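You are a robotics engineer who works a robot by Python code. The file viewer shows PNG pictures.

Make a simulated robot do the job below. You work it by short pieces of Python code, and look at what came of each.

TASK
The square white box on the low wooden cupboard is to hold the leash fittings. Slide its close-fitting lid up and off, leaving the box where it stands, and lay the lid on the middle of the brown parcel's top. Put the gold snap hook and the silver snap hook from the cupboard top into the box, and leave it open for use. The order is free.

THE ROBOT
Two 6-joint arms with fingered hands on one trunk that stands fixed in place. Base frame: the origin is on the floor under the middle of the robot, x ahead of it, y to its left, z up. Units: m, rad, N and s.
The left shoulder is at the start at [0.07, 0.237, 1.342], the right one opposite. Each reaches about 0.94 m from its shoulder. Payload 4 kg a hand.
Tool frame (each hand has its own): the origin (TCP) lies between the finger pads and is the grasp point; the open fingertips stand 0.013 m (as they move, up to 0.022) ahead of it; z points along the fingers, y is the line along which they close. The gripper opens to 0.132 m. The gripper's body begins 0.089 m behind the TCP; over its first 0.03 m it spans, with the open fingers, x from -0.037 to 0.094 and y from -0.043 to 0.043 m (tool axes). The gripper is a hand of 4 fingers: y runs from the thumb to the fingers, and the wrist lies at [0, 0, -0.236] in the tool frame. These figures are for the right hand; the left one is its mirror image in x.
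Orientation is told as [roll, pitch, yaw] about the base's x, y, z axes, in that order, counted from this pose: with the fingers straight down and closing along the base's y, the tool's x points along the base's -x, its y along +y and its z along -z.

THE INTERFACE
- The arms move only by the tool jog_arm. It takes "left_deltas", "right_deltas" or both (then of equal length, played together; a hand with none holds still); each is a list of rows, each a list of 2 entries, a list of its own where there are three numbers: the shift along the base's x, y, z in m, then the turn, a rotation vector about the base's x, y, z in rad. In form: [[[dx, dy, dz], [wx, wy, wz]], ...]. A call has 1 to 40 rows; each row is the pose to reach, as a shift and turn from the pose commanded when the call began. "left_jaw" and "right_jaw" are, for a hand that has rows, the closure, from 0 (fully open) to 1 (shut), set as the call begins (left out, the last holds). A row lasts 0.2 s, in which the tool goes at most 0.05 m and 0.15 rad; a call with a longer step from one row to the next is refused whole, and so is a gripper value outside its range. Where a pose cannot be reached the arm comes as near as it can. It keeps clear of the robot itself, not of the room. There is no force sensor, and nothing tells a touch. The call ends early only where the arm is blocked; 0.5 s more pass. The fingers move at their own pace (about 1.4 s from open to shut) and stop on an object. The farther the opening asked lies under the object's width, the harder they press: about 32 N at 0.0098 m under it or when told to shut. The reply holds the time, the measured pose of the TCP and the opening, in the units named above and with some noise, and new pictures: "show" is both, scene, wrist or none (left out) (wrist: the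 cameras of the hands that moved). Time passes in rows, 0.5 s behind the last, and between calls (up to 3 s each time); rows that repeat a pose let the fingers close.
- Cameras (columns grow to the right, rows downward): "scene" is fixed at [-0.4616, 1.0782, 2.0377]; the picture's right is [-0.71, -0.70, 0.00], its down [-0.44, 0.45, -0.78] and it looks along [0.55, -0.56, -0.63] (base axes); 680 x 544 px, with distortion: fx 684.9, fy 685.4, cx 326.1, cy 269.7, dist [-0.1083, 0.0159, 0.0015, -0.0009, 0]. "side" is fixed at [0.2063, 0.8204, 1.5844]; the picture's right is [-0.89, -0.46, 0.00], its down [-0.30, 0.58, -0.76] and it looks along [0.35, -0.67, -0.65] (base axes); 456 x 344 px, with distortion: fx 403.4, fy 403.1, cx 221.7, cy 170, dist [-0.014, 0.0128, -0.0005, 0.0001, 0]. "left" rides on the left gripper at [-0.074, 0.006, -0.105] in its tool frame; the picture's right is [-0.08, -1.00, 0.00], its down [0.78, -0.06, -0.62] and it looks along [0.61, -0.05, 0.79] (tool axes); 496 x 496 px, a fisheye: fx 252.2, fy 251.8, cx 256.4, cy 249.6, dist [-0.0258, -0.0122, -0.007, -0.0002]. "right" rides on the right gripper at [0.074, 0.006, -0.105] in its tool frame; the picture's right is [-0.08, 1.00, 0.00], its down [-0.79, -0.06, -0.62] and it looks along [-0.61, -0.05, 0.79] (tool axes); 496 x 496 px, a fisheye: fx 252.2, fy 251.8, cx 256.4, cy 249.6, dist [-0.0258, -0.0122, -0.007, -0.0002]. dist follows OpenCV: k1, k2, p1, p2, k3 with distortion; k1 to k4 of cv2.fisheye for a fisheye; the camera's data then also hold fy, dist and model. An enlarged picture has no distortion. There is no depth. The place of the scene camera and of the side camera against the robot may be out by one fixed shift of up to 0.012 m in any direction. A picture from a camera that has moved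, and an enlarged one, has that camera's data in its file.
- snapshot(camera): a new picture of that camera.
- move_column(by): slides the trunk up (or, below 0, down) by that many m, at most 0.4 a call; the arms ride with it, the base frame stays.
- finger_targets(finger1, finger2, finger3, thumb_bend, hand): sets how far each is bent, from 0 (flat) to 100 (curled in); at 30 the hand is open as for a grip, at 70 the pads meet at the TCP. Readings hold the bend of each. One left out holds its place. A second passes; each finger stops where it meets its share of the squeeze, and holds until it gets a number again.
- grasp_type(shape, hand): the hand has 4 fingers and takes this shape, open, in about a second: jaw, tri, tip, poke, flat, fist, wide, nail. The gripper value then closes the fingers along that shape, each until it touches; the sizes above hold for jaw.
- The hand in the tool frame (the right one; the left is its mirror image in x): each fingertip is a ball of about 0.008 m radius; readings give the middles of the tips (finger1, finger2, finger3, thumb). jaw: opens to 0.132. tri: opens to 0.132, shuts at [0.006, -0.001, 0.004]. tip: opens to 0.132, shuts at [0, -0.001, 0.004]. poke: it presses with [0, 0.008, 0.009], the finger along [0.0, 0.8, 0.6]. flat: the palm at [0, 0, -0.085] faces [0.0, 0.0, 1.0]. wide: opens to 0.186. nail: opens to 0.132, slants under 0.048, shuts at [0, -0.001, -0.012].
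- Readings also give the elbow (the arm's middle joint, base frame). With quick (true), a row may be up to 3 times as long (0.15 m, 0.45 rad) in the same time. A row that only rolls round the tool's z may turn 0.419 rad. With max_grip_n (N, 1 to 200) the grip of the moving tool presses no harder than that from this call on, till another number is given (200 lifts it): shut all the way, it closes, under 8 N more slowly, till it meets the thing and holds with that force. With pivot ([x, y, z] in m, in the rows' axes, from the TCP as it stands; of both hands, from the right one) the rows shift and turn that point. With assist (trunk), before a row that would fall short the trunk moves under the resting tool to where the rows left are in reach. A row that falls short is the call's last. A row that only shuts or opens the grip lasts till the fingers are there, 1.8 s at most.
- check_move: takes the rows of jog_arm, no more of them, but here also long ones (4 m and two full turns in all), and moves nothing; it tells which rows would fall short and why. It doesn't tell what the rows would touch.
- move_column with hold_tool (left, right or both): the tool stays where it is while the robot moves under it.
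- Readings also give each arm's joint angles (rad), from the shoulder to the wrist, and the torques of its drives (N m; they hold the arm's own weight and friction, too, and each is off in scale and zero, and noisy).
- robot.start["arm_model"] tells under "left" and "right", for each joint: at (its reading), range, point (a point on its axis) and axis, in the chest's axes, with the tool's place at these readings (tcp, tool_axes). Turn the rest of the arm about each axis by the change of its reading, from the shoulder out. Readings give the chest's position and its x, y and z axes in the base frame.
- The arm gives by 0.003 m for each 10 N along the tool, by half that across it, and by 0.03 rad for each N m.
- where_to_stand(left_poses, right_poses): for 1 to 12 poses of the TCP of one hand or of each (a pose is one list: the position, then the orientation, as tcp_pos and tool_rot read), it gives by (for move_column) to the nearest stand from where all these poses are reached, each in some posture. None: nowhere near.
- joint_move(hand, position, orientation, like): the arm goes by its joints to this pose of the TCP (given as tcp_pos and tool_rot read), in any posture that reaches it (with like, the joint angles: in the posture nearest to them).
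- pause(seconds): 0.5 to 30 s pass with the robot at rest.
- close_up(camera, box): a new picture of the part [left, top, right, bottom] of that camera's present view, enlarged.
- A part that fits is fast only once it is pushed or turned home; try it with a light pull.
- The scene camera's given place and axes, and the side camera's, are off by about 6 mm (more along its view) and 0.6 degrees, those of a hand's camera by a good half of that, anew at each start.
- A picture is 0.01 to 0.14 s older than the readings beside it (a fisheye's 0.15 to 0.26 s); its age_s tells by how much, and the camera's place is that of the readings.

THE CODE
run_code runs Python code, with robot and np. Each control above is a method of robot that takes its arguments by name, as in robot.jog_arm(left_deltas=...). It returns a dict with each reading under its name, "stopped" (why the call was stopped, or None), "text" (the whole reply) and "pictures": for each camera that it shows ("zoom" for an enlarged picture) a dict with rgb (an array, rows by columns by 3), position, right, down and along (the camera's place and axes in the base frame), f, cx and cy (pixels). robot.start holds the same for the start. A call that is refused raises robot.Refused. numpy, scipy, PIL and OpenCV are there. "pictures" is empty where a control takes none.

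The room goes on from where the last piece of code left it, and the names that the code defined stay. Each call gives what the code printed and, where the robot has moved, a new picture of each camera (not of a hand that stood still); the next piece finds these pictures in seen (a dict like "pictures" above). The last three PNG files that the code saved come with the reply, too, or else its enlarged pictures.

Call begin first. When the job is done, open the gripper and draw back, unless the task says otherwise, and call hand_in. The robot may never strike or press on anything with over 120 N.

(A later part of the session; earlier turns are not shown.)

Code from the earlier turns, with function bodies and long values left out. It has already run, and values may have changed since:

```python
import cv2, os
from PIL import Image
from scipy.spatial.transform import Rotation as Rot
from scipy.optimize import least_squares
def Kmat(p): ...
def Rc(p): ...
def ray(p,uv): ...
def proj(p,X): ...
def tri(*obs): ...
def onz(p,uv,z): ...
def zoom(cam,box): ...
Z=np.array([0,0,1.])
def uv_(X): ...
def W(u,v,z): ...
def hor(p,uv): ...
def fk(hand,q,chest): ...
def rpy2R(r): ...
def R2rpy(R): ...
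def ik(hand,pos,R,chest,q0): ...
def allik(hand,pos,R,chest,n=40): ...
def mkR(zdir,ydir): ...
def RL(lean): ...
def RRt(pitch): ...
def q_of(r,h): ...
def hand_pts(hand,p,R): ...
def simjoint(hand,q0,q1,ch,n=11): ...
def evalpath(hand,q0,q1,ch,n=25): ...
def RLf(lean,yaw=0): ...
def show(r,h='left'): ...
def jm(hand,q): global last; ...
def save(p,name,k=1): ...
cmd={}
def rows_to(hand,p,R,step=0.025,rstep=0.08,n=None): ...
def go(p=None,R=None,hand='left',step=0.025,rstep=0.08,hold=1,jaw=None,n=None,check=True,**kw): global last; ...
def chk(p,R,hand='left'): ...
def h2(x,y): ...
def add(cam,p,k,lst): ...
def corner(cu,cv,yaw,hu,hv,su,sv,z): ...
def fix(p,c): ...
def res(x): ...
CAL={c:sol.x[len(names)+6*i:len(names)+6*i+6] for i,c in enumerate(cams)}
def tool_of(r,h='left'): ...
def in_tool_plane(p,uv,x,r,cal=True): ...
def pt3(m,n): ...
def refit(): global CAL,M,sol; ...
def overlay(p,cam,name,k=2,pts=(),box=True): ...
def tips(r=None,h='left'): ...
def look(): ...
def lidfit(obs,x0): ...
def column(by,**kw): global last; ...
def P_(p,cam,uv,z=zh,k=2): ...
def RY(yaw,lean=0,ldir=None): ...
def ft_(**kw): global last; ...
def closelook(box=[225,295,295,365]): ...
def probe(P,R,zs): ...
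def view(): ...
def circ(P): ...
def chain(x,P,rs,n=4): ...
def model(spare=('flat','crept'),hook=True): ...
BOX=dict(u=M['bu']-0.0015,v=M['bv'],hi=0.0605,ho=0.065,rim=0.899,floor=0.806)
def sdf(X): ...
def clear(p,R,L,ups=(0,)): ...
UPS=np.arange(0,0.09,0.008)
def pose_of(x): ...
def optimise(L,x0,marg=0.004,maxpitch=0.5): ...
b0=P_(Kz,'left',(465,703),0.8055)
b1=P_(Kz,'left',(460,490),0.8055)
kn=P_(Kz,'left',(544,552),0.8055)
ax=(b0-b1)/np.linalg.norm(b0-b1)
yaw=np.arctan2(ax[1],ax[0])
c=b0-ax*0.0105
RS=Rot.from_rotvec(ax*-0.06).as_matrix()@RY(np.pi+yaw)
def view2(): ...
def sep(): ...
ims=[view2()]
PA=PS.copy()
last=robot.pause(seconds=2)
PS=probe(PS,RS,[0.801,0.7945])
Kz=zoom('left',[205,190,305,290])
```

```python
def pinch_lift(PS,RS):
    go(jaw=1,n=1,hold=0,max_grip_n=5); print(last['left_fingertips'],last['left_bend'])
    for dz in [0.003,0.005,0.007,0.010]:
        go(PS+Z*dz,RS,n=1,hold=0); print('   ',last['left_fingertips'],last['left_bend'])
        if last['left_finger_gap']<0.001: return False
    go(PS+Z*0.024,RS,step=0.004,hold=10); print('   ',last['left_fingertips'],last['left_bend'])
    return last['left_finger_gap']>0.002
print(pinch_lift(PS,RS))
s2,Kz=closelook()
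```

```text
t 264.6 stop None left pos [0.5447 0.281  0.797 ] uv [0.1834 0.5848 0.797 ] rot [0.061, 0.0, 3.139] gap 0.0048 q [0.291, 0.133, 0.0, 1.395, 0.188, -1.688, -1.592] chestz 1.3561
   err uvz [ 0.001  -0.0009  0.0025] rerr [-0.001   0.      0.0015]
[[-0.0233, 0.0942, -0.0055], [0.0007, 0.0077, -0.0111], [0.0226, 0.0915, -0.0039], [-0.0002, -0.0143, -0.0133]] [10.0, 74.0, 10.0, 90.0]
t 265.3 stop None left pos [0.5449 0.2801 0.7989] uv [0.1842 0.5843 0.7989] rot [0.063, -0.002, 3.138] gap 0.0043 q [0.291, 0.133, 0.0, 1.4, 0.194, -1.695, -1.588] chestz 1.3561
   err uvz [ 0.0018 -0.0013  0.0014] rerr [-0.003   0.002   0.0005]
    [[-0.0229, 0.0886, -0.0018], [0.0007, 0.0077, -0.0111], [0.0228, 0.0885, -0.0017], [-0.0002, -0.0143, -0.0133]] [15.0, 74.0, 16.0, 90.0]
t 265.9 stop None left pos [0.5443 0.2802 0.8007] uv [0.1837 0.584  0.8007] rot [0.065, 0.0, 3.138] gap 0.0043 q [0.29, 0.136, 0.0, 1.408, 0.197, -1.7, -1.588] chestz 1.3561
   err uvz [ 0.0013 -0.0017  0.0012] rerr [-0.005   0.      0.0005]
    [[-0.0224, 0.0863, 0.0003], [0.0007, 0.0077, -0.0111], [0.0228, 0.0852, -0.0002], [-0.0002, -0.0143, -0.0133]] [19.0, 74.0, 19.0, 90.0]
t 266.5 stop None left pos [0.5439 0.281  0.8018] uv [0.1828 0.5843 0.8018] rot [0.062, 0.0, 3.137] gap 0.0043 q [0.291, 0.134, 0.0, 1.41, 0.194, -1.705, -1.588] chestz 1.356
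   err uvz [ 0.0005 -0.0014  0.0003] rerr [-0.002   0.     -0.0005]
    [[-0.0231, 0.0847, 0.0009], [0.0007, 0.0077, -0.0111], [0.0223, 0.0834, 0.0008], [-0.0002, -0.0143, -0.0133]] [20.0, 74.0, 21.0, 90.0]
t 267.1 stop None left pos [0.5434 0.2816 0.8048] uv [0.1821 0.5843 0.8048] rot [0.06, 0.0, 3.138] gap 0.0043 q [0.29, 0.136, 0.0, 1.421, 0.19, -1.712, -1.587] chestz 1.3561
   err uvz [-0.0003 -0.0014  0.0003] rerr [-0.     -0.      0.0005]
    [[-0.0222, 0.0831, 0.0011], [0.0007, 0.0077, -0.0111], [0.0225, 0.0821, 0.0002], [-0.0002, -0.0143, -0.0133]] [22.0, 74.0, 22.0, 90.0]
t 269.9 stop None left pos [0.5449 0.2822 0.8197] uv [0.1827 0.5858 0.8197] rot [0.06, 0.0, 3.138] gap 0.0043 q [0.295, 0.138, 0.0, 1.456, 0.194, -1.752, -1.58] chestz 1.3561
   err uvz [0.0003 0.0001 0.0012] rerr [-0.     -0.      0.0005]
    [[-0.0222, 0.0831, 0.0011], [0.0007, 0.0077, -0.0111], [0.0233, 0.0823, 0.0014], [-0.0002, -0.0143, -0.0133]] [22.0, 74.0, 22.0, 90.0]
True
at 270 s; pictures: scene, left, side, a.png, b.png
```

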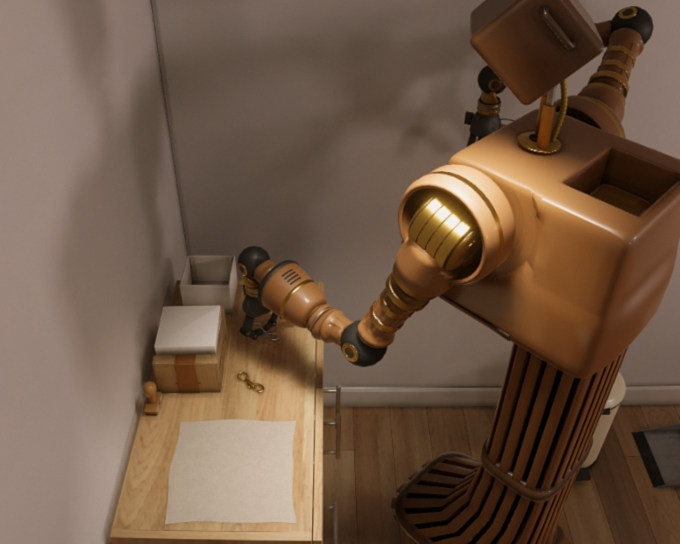

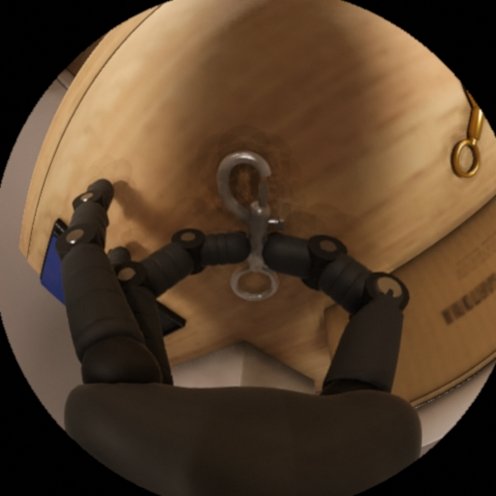

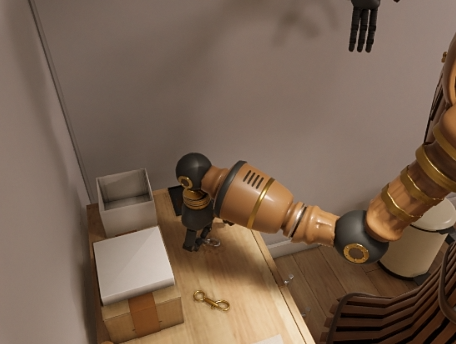

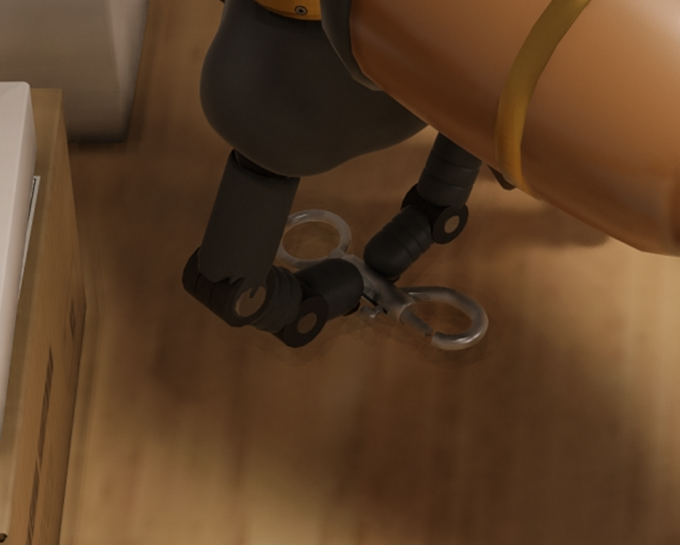

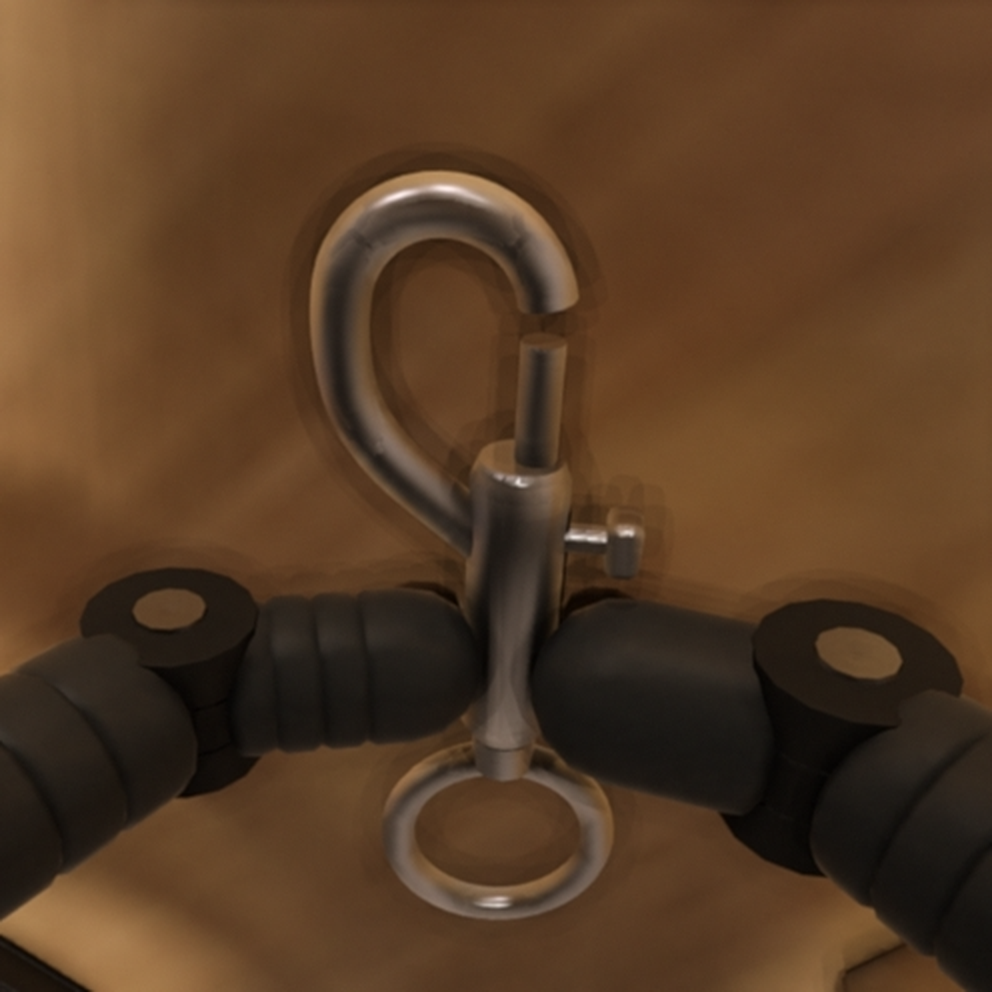

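```python
_model=model
def model2(hook=True):
    L,nh=_model(('flat',),hook); ex=[]
    for x in(-0.023,0.023): ex+=chain(x,[(0.029,-0.085),(0.0565,-0.051),(0.071,-0.021),(0.083,0.003)],[0.011,0.011,0.0095,0.009],6)
    return np.vstack([np.array(ex),L])
L=model2()
xs,fz,gm=optimise(L,[0.368,0.722,0.86,np.radians(-29),np.radians(14),np.radians(-183)],marg=0.004)
print(xs[:3],np.degrees(xs[3:]),'hook over floor',fz-0.811,gm)
PB,RB=pose_of(xs); print(PB,RB[:,2],'wrist',PB-0.236*RB[:,2])
RM=rpy2R([0,0,xs[5]])@Rot.from_euler('xy',[-0.1,xs[4]]).as_matrix()
way=[(cmd['left'][0],RS),(np.array([0.56,0.27,0.875]),RS),(np.array([0.60,0.26,0.935]),RM),(np.array([0.68,0.245,0.935]),RM),(np.array([PB[0],PB[1]+0.01,0.935]),RM),(np.array([PB[0],PB[1],0.92]),RB),(PB,RB)]
def interp(a,b,t): return a[0]+(b[0]-a[0])*t,Rot.from_rotvec(Rot.from_matrix(b[1]@a[1].T).as_rotvec()*t).as_matrix()@a[1]
for cz in[1.356,1.24]:
    q=q_of(last,'left'); print('chest',cz)
    for p_,R_ in way:
        q,e=ik('left',p_,R_,np.array([0.0006,-0.0009,cz]),q); print('  ',p_,q.round(2),round(e,4))
for a_,b_ in zip(way[:-1],way[1:]):
    print('clear',[round(float(clear(*interp(a_,b_,t),L).min()),4) for t in np.linspace(0,1,6)])
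```

```text
[0.3683 0.7222 0.8552] [ -29.5683   14.4706 -183.173 ] hook over floor 0.04737362056486005 -1.9756973834716973e-11
[0.7724 0.2462 0.8552] [ 0.1897 -0.5047 -0.8422] wrist [0.7276 0.3653 1.054 ]
chest 1.356
   [0.5446 0.2823 0.8185] [ 0.29  0.14  0.    1.45  0.2  -1.75 -1.58] 0.0
   [0.56  0.27  0.875] [ 0.36  0.12  0.    1.52  0.18 -1.89 -1.56] 0.0
   [0.6   0.26  0.935] [ 0.36  0.15  0.    1.68  0.27 -1.79 -1.58] 0.0
   [0.68  0.245 0.935] [ 0.58  0.08  0.    1.35  0.19 -1.68 -1.63] 0.0
   [0.7724 0.2562 0.935 ] [ 0.91  0.08  0.    0.74  0.17 -1.42 -1.7 ] 0.0
   [0.7724 0.2462 0.92  ] [ 1.13  0.18  0.    0.18  0.67 -1.25 -2.04] 0.0054
   [0.7724 0.2462 0.8552] [ 1.04  0.17  0.    0.18  0.69 -1.11 -2.09] 0.0222
chest 1.24
   [0.5446 0.2823 0.8185] [ 0.35  0.19  0.    1.7   0.28 -2.01 -1.51] 0.0093
   [0.56  0.27  0.875] [ 0.39  0.21  0.    1.77  0.36 -2.01 -1.46] 0.0354
   [0.6   0.26  0.935] [ 0.49  0.2   0.    1.83  0.36 -2.01 -1.5 ] 0.0127
   [0.68  0.245 0.935] [ 0.71  0.09  0.    1.48  0.2  -1.94 -1.59] 0.0
   [0.7724 0.2562 0.935 ] [ 0.99  0.08  0.    0.95  0.18 -1.7  -1.66] 0.0
   [0.7724 0.2462 0.92  ] [ 1.05  0.2   0.    0.68  0.66 -1.61 -1.8 ] 0.0
   [0.7724 0.2462 0.8552] [ 1.06  0.19  0.    0.47  0.66 -1.44 -1.91] 0.0
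clear [0.0055, 0.0168, 0.0281, 0.0315, 0.031, 0.0306]
clear [0.0306, 0.0272, 0.0265, 0.0286, 0.0311, 0.036]
clear [0.036, 0.0352, 0.0384, 0.0455, 0.0403, 0.0379]
clear [0.0379, 0.0367, 0.0327, 0.0293, 0.0291, 0.0324]
clear [0.0324, 0.0295, 0.0266, 0.0236, 0.0206, 0.0175]
clear [0.0175, 0.0083, 0.004, 0.004, 0.004, 0.004]
at 270 s; pictures: none, as the robot has not moved
```

```python
def path(way,step=0.009,rstep=0.03,hold=1,hand='left'):
    global last
    p0,Ra=cmd[hand]; rows=[]; prev=(p0,Ra)
    for w in way:
        n=int(max(1,np.ceil(np.linalg.norm(w[0]-prev[0])/step),np.ceil(np.linalg.norm(Rot.from_matrix(w[1]@prev[1].T).as_rotvec())/rstep)))
        for i in range(n):
            p,R=interp(prev,w,(i+1)/n); rows.append([list(map(float,p-p0)),list(map(float,Rot.from_matrix(R@Ra.T).as_rotvec()))])
        prev=w
    rows+=[rows[-1]]*hold; assert len(rows)<=40,len(rows)
    t=robot.check_move(**{hand+'_deltas':rows})['text']
    if not t.startswith('every row'): print(t); raise RuntimeError('reach')
    last=robot.jog_arm(**{hand+'_deltas':rows}); show(last,hand)
    if last['stopped']: cmd[hand]=list(tool_of(last,hand)); raise RuntimeError(last['text'])
    cmd[hand]=[np.array(way[-1][0]),way[-1][1]]
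path(way[1:5]); print(last['left_fingertips'],last['left_bend'])
V0=robot.snapshot(camera='left')['pictures']['left']
rimpts=[W(BOX['u']+a*0.0605,BOX['v']+b*0.0605,BOX['rim']) for a in(1,-1) for b in(1,-1)]
overlay(V0,'left','a.png',pts=rimpts,box=False)
```

```text
t 277.8 stop None left pos [0.7721 0.2548 0.937 ] uv [0.362 0.728 0.937] rot [0.1, 0.253, 3.086] gap 0.0043 q [0.911, 0.072, 0.0, 0.761, 0.171, -1.431, -1.695] chestz 1.3561
[[-0.0222, 0.0831, 0.0011], [0.0007, 0.0077, -0.0111], [0.0233, 0.0823, 0.0014], [-0.0002, -0.0143, -0.0133]] [22.0, 74.0, 22.0, 90.0]
at 278 s; pictures: scene, left, side, a.png
```

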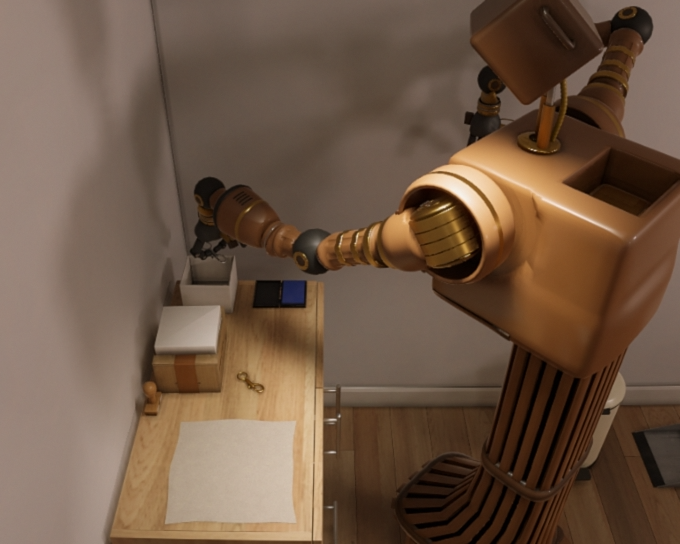

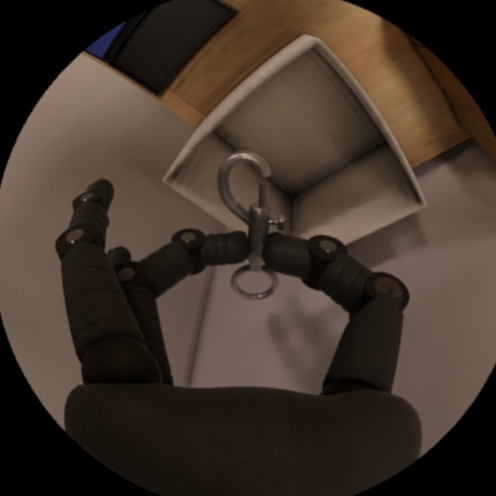

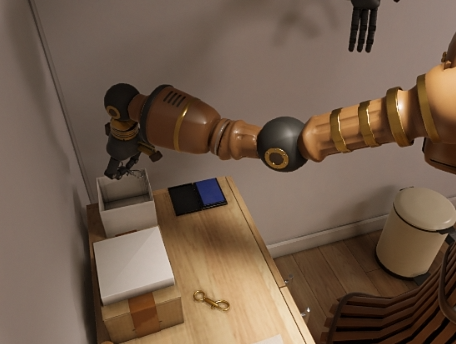

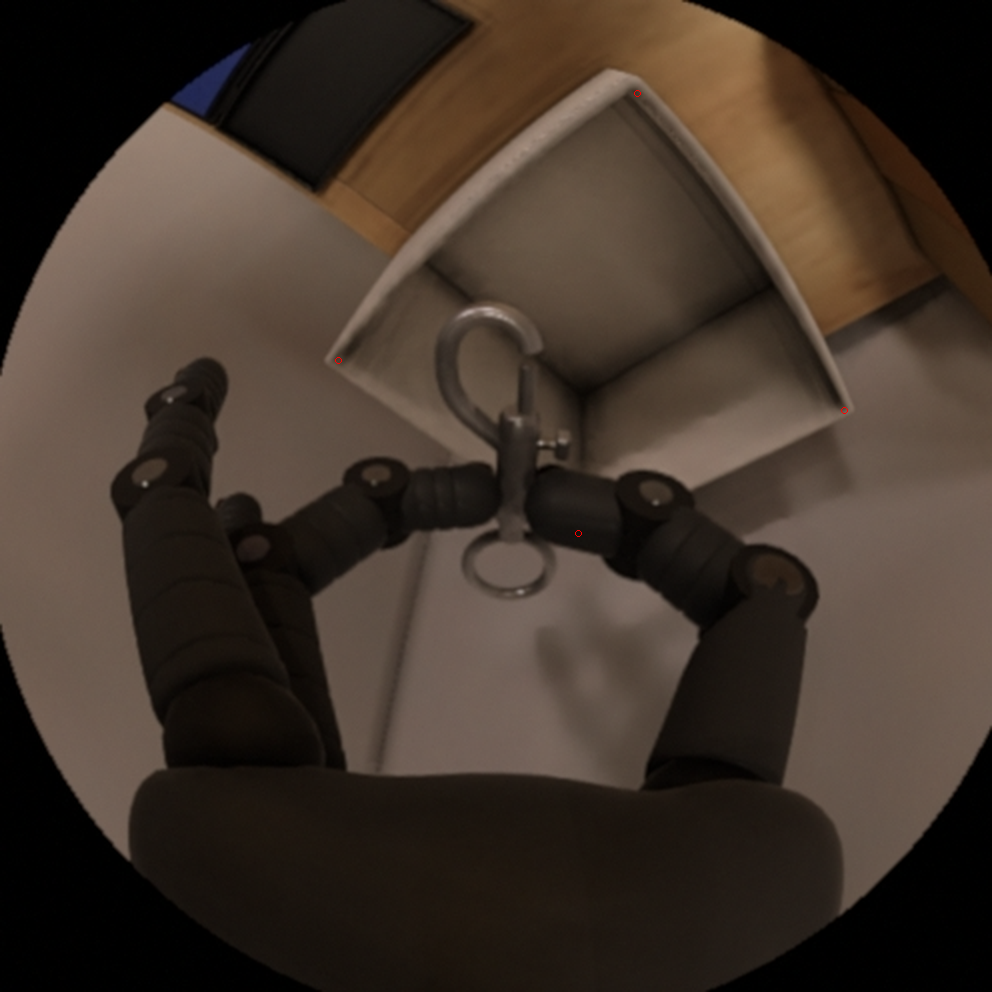

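```python
for uv in[(325,360),(855,412),(640,75),(345,357),(842,403),(637,95)]: print(uv,uv_(P_(V0,'left',uv,0.899)))
column(-0.115,hold_tool='left'); print(last['left_fingertips'])
path([way[5]],step=0.004,rstep=0.03,hold=2); print(last['left_fingertips'],last['left_bend'])
V1=robot.snapshot(camera='left')['pictures']['left']
rimo=[W(BOX['u']+a*0.065,BOX['v']+b*0.065,BOX['rim']) for a in(1,-1) for b in(1,-1)]
overlay(V1,'left','a.png',pts=rimpts+rimo,box=False)
s=zoom('scene',[160,205,270,315]); overlay(s,'scene','b.png',pts=rimo,box=False)
```

```text
(325, 360) [0.4038 0.6783 0.899 ]
(855, 412) [0.2757 0.8067 0.899 ]
(640, 75) [0.2755 0.6789 0.899 ]
(345, 357) [0.3974 0.683  0.899 ]
(842, 403) [0.279  0.7996 0.899 ]
(637, 95) [0.2797 0.6826 0.899 ]
t 280.1 stop None left pos [0.7722 0.2557 0.9369] uv [0.3614 0.7287 0.9369] rot [0.1, 0.255, 3.086] gap 0.0043 q [0.984, 0.079, 0.0, 0.955, 0.173, -1.696, -1.656] chestz 1.2425
[[-0.0222, 0.0831, 0.0011], [0.0007, 0.0077, -0.0111], [0.0233, 0.0823, 0.0014], [-0.0002, -0.0143, -0.0133]]
t 283.3 stop None left pos [0.772  0.2441 0.921 ] uv [0.3695 0.7204 0.921 ] rot [0.516, 0.257, 3.086] gap 0.0043 q [1.038, 0.201, 0.0, 0.702, 0.66, -1.606, -1.787] chestz 1.2425
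[[-0.0222, 0.0831, 0.0011], [0.0007, 0.0077, -0.0111], [0.0233, 0.0823, 0.0014], [-0.0002, -0.0143, -0.0133]] [22.0, 74.0, 22.0, 90.0]
at 283 s; pictures: scene, right, left, side, a.png, b.png
```

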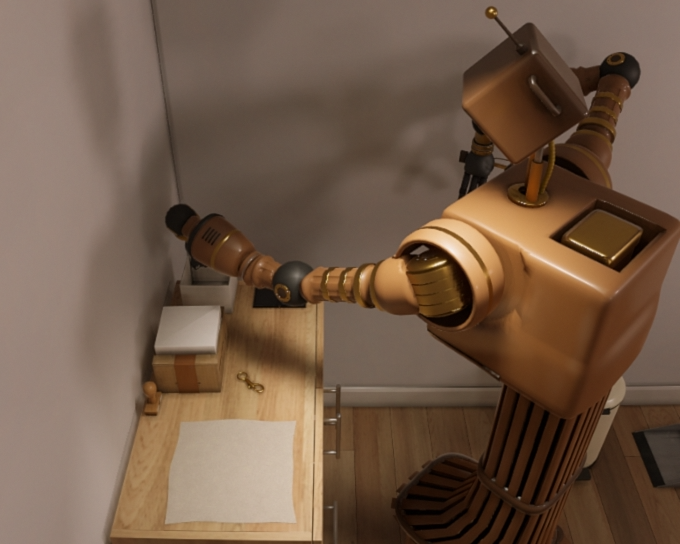

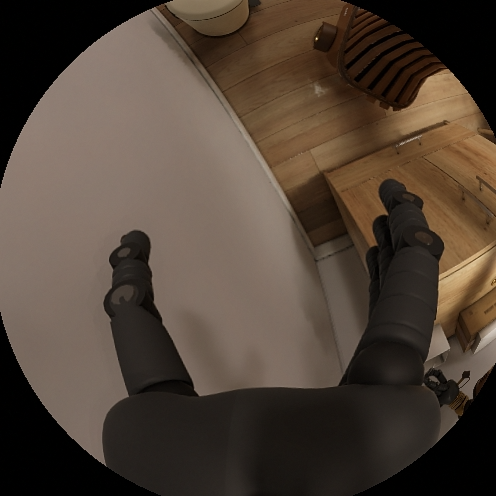

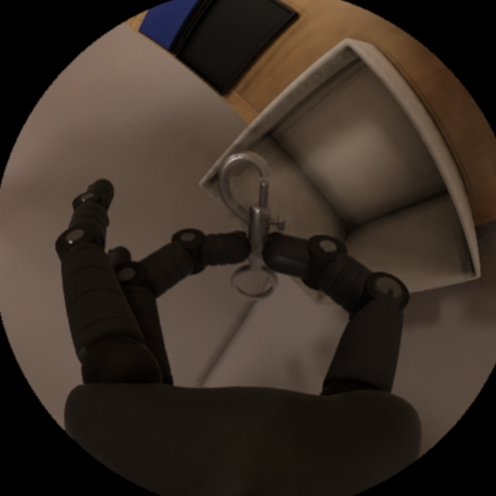

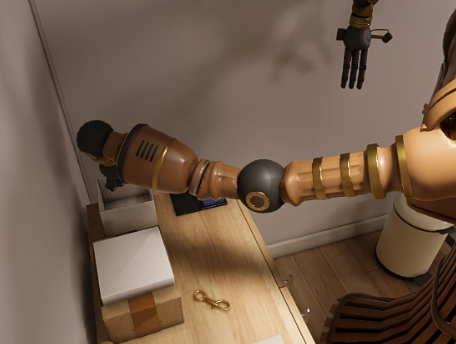

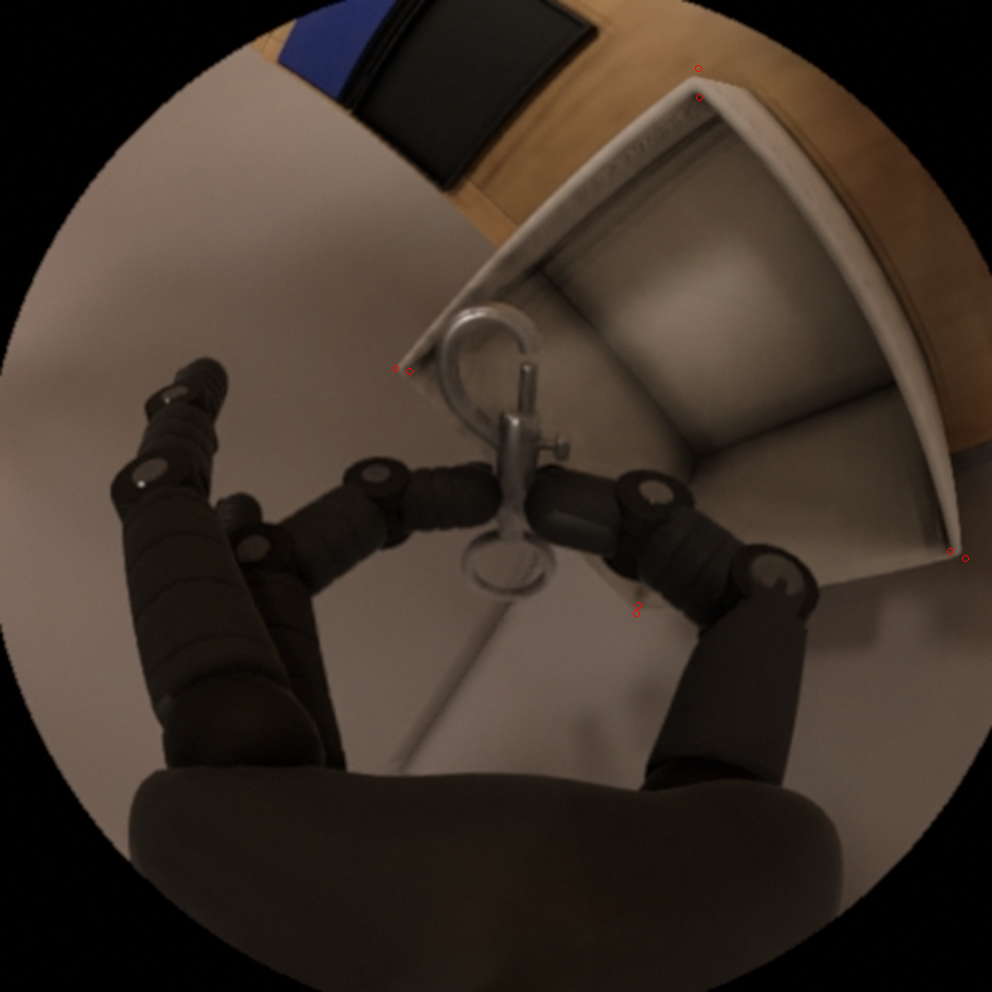

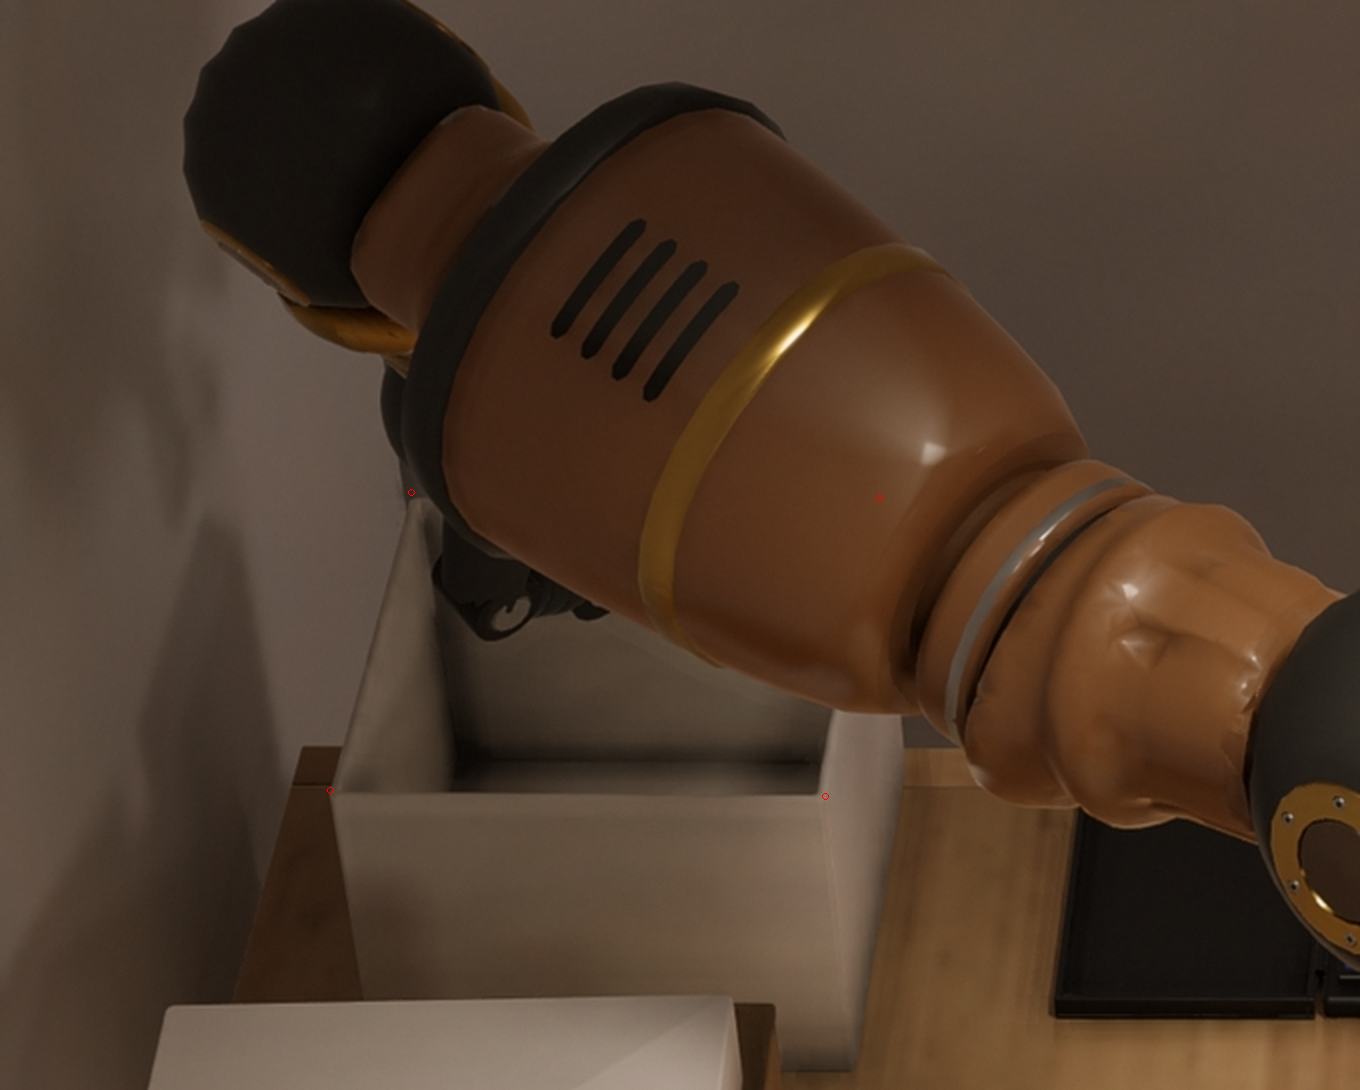

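```python
PBc=PB+W(-0.002,0.003,0)
c_=clear(PB+W(-0.001,0.0015,0),RB,L,UPS); o=np.argsort(c_)[:10]; print(np.c_[L[o],c_[o]])
P=PBc.copy(); P[2]=0.915; go(P,RB,step=0.003,hold=0)
P[2]=0.885; go(P,RB,step=0.004,hold=2); print(last['left_fingertips'],last['left_joint torques'])
V2=robot.snapshot(camera='left')['pictures']['left']; overlay(V2,'left','a.png',pts=rimo,box=False)
zr2=zoom('right',[410,320,490,420]); save(zr2,'b.png',2)
```

```text
[[-0.023   0.0662 -0.031   0.01    0.003 ]
 [-0.023   0.0638 -0.036   0.0102  0.0031]
 [ 0.023   0.073  -0.017   0.0094  0.0035]
 [ 0.023   0.075  -0.013   0.0093  0.0035]
 [-0.027  -0.033  -0.098   0.013   0.0037]
 [-0.023   0.0686 -0.026   0.0097  0.0042]
 [-0.023   0.0613 -0.041   0.0105  0.0045]
 [ 0.023   0.071  -0.021   0.0095  0.0045]
 [ 0.023   0.077  -0.009   0.0092  0.0046]
 [ 0.035   0.007  -0.007   0.003   0.005 ]]
t 284.4 stop None left pos [0.773  0.248  0.9172] uv [0.3674 0.7239 0.9172] rot [0.516, 0.257, 3.086] gap 0.0043 q [1.049, 0.204, 0.0, 0.668, 0.66, -1.59, -1.805] chestz 1.2425
   err uvz [ 0.0012 -0.0013  0.0022] rerr [-0.0002 -0.0044 -0.0002]
t 286.4 stop None left pos [0.7745 0.2485 0.8863] uv [0.3681 0.7253 0.8863] rot [0.513, 0.259, 3.088] gap 0.0043 q [1.044, 0.201, 0.0, 0.59, 0.658, -1.522, -1.852] chestz 1.2425
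   err uvz [0.0019 0.0001 0.0013] rerr [ 0.0026 -0.0066  0.0026]
[[-0.0222, 0.0831, 0.0011], [0.0007, 0.0077, -0.0111], [0.0233, 0.0823, 0.0014], [-0.0002, -0.0143, -0.0133]] [27.61, 2.52, 0.19, 8.78, 0.43, 0.03, 0.11]
at 286 s; pictures: scene, left, side, a.png, b.png
```

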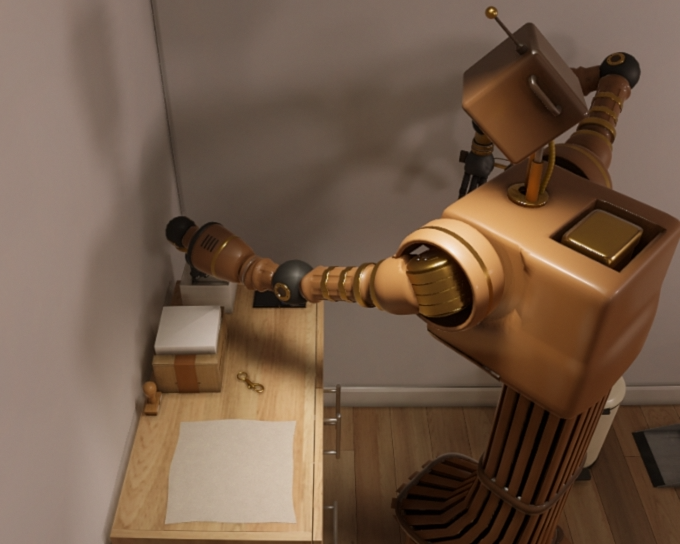

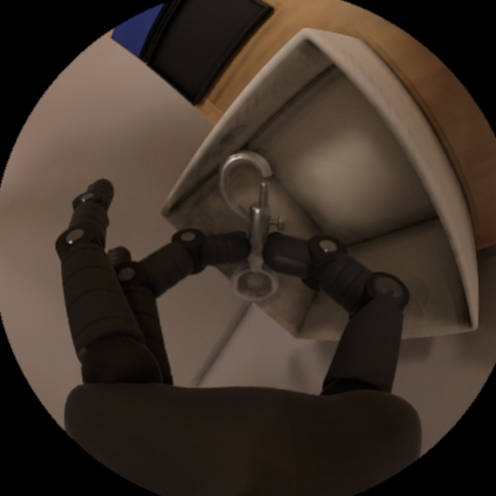

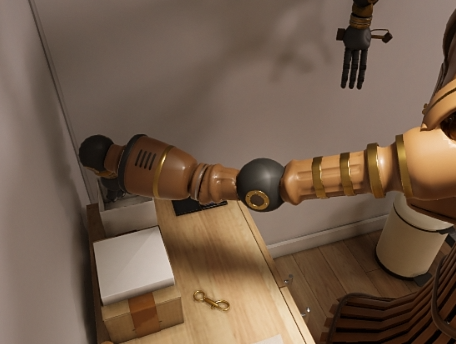

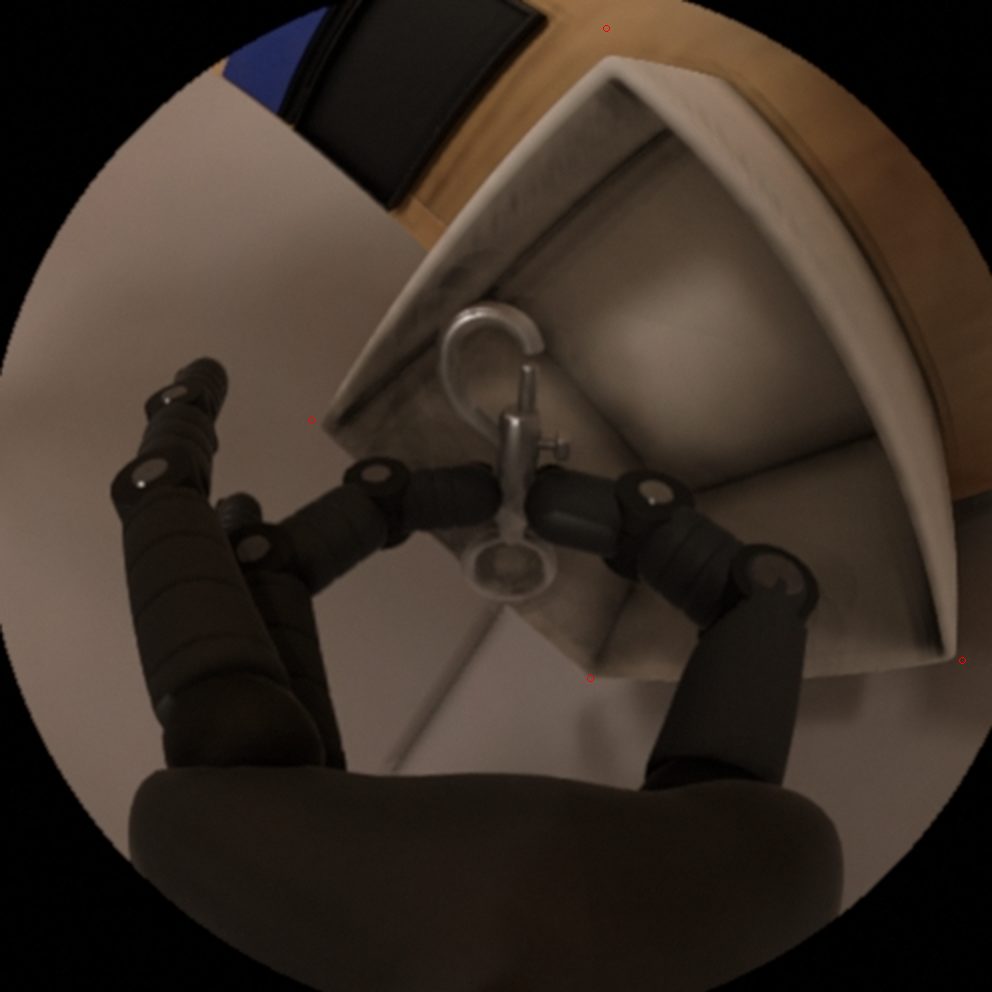

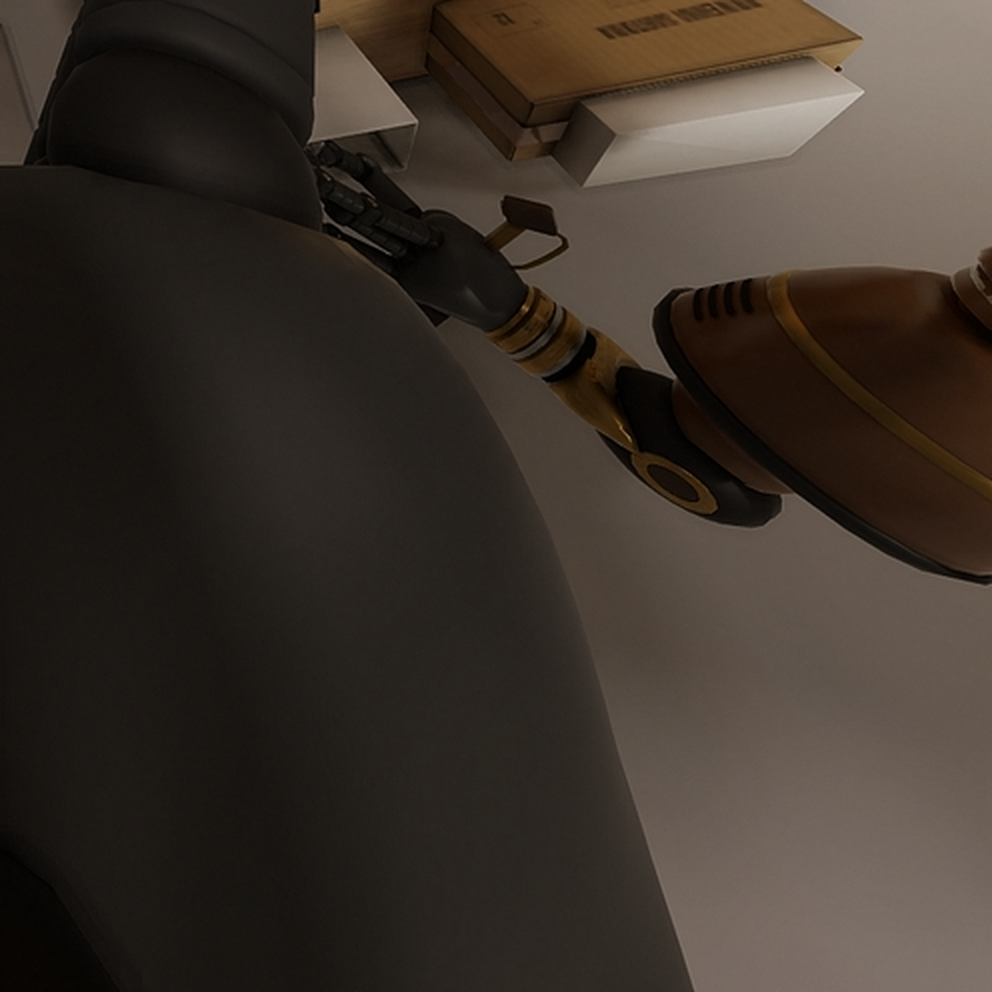

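```python
def fitrim(obs,half=0.0645):
    def r(x):
        out=[]
        for p,(su,sv),uv in obs:
            X=corner(x[0],x[1],x[2],half,half,su,sv,x[3]); o,dd=ray(fix(p,CAL['left']),h2(*uv)); out+=list(np.cross(X-o,dd))
        return out
    s_=least_squares(r,[0.34,0.742,0,0.899]); return s_.x,np.abs(s_.fun).max()
print(fitrim([(V0,(1,-1),(325,360)),(V0,(-1,1),(855,412)),(V0,(-1,-1),(640,75))]))
print(fitrim([(V1,(1,-1),(398,370)),(V1,(-1,1),(962,556)),(V1,(-1,-1),(697,76))]))
print(fitrim([(V2,(1,-1),(321,428)),(V2,(-1,1),(956,658)),(V2,(-1,-1),(611,56)),(V2,(1,1),(590,677))]))
print(V2['age_s'],V2['position'],tool_of(last)[0]+tool_of(last)[1]@np.array([-0.074,0.006,-0.105]))
```

```text
(array([ 0.3401,  0.7431, -0.0021,  0.8982]), np.float64(0.00012270321037437942))
(array([0.3407, 0.7431, 0.0038, 0.8983]), np.float64(0.00013572172915845594))
(array([0.3422, 0.7449, 0.0043, 0.8976]), np.float64(0.0008553540103532799))
0.182 [0.6813 0.2988 0.9588] [0.6814 0.2999 0.9586]
at 286 s; pictures: none, as the robot has not moved
```

```python
P=PBc+W(0.001,-0.0005,0); P[2]=0.866; go(P,RB,step=0.004,hold=1); print(last['left_fingertips'],last['left_joint torques'])
P[2]=0.855; go(P,RB,step=0.003,hold=2); print(last['left_fingertips'],last['left_joint torques'])
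V3=robot.snapshot(camera='left')['pictures']['left']; overlay(V3,'left','a.png',pts=rimo,box=False)
```

```text
t 287.7 stop None left pos [0.7728 0.2465 0.8678] uv [0.3684 0.7227 0.8678] rot [0.513, 0.257, 3.086] gap 0.0043 q [1.047, 0.195, 0.0, 0.525, 0.658, -1.471, -1.887] chestz 1.2425
   err uvz [ 0.0011 -0.002   0.0018] rerr [ 0.0027 -0.0046  0.0006]
[[-0.0222, 0.0831, 0.0011], [0.0007, 0.0077, -0.0111], [0.0233, 0.0823, 0.0014], [-0.0002, -0.0143, -0.0133]] [27.78, 2.92, 0.1, 8.31, 0.5, 0.11, 0.12]
t 289.0 stop None left pos [0.7742 0.2482 0.857 ] uv [0.3681 0.7249 0.857 ] rot [0.513, 0.257, 3.086] gap 0.0043 q [1.061, 0.194, 0.0, 0.471, 0.658, -1.438, -1.911] chestz 1.2425
   err uvz [0.0009 0.0002 0.002 ] rerr [ 0.0027 -0.0046  0.0006]
[[-0.0222, 0.0831, 0.0011], [0.0007, 0.0077, -0.0111], [0.0233, 0.0823, 0.0014], [-0.0002, -0.0143, -0.0133]] [28.07, 2.2, 0.28, 8.07, 0.44, -0.02, 0.11]
at 289 s; pictures: scene, left, side, a.png
```

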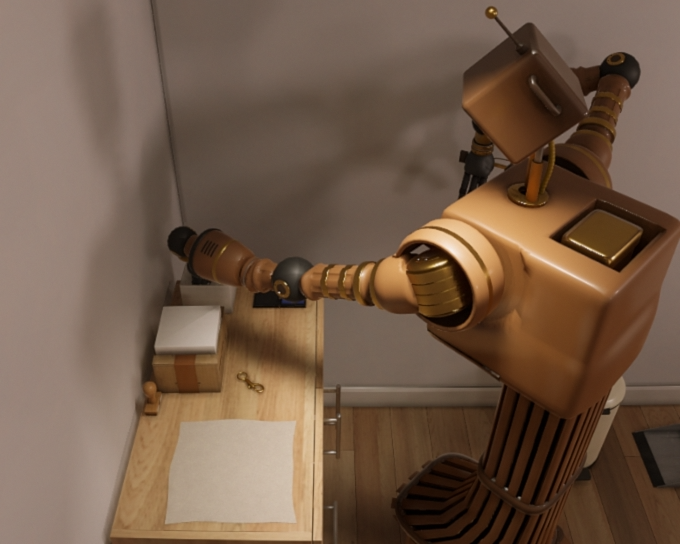

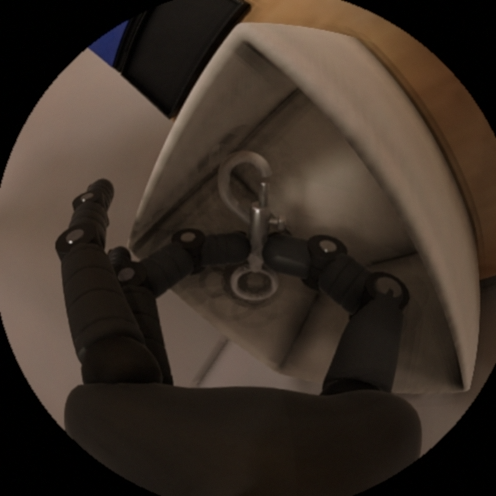

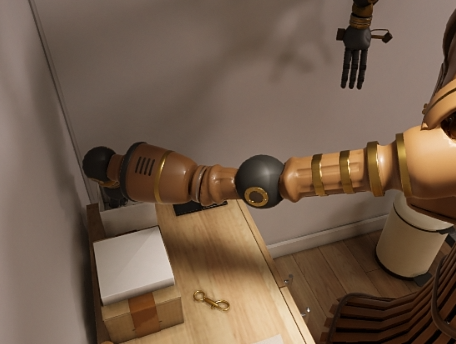

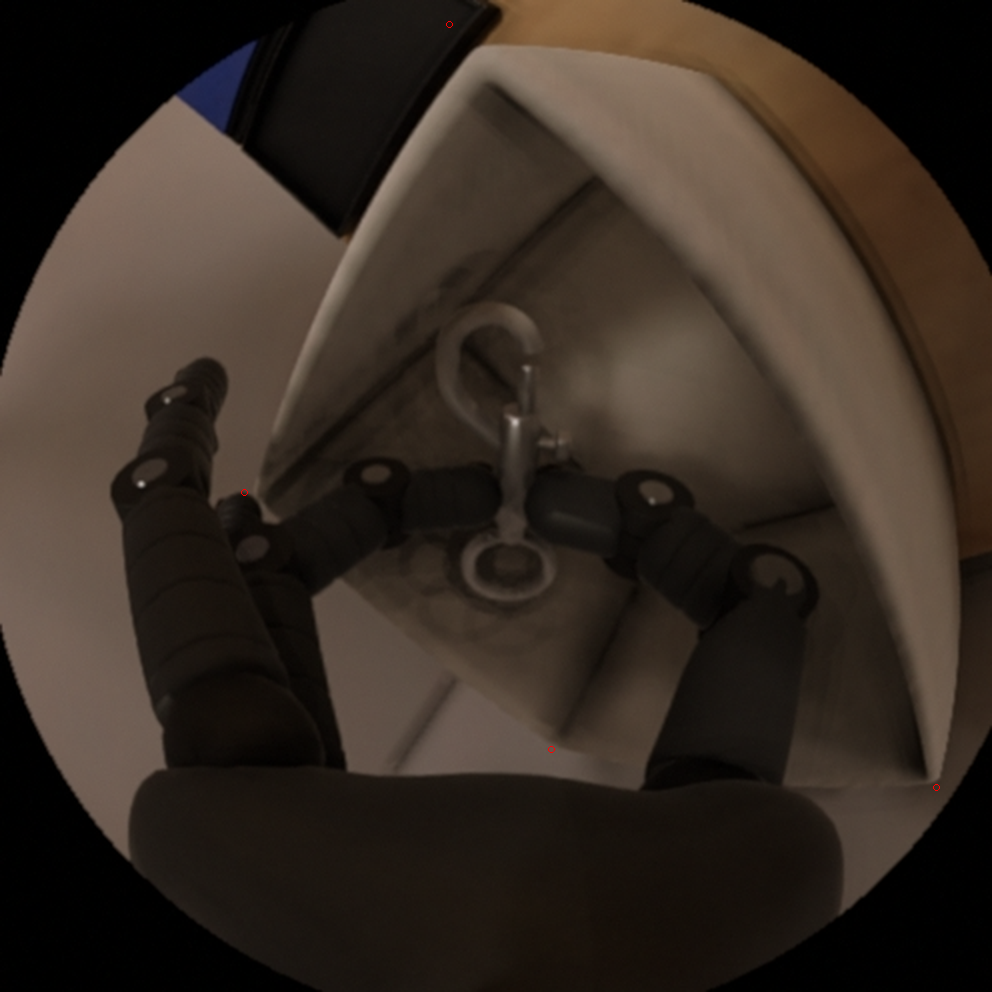

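```python
P[2]=0.852; go(P,RB,step=0.003,hold=1); print(last['left_fingertips'],last['left_joint torques'])
go(jaw=0.87,hold=8); print(last['left_fingertips'],last['left_bend'])
V4=robot.snapshot(camera='left')['pictures']['left']; overlay(V4,'left','a.png',pts=rimo,box=False)
```

```text
t 289.7 stop None left pos [0.7724 0.2471 0.854 ] uv [0.3677 0.7228 0.854 ] rot [0.513, 0.257, 3.086] gap 0.0043 q [1.061, 0.194, 0.0, 0.459, 0.658, -1.429, -1.918] chestz 1.2425
   err uvz [ 0.0004 -0.0019  0.002 ] rerr [ 0.0027 -0.0046  0.0006]
[[-0.0222, 0.0831, 0.0011], [0.0007, 0.0077, -0.0111], [0.0233, 0.0823, 0.0014], [-0.0002, -0.0143, -0.0133]] [27.49, 2.67, 0.11, 8.09, 0.49, 0.1, 0.13]
t 292.5 stop None left pos [0.7727 0.247  0.8535] uv [0.3679 0.723  0.8535] rot [0.513, 0.257, 3.086] gap 0.0168 q [1.066, 0.192, 0.0, 0.45, 0.658, -1.426, -1.922] chestz 1.2425
   err uvz [ 0.0007 -0.0017  0.0015] rerr [ 0.0027 -0.0046  0.0006]
[[-0.0228, 0.1023, -0.0125], [0.0004, 0.0158, -0.0109], [0.0226, 0.1018, -0.0118], [-0.0001, -0.0177, -0.0121]] [2.0, 71.0, 2.0, 54.0]
at 293 s; pictures: scene, left, side, a.png
```

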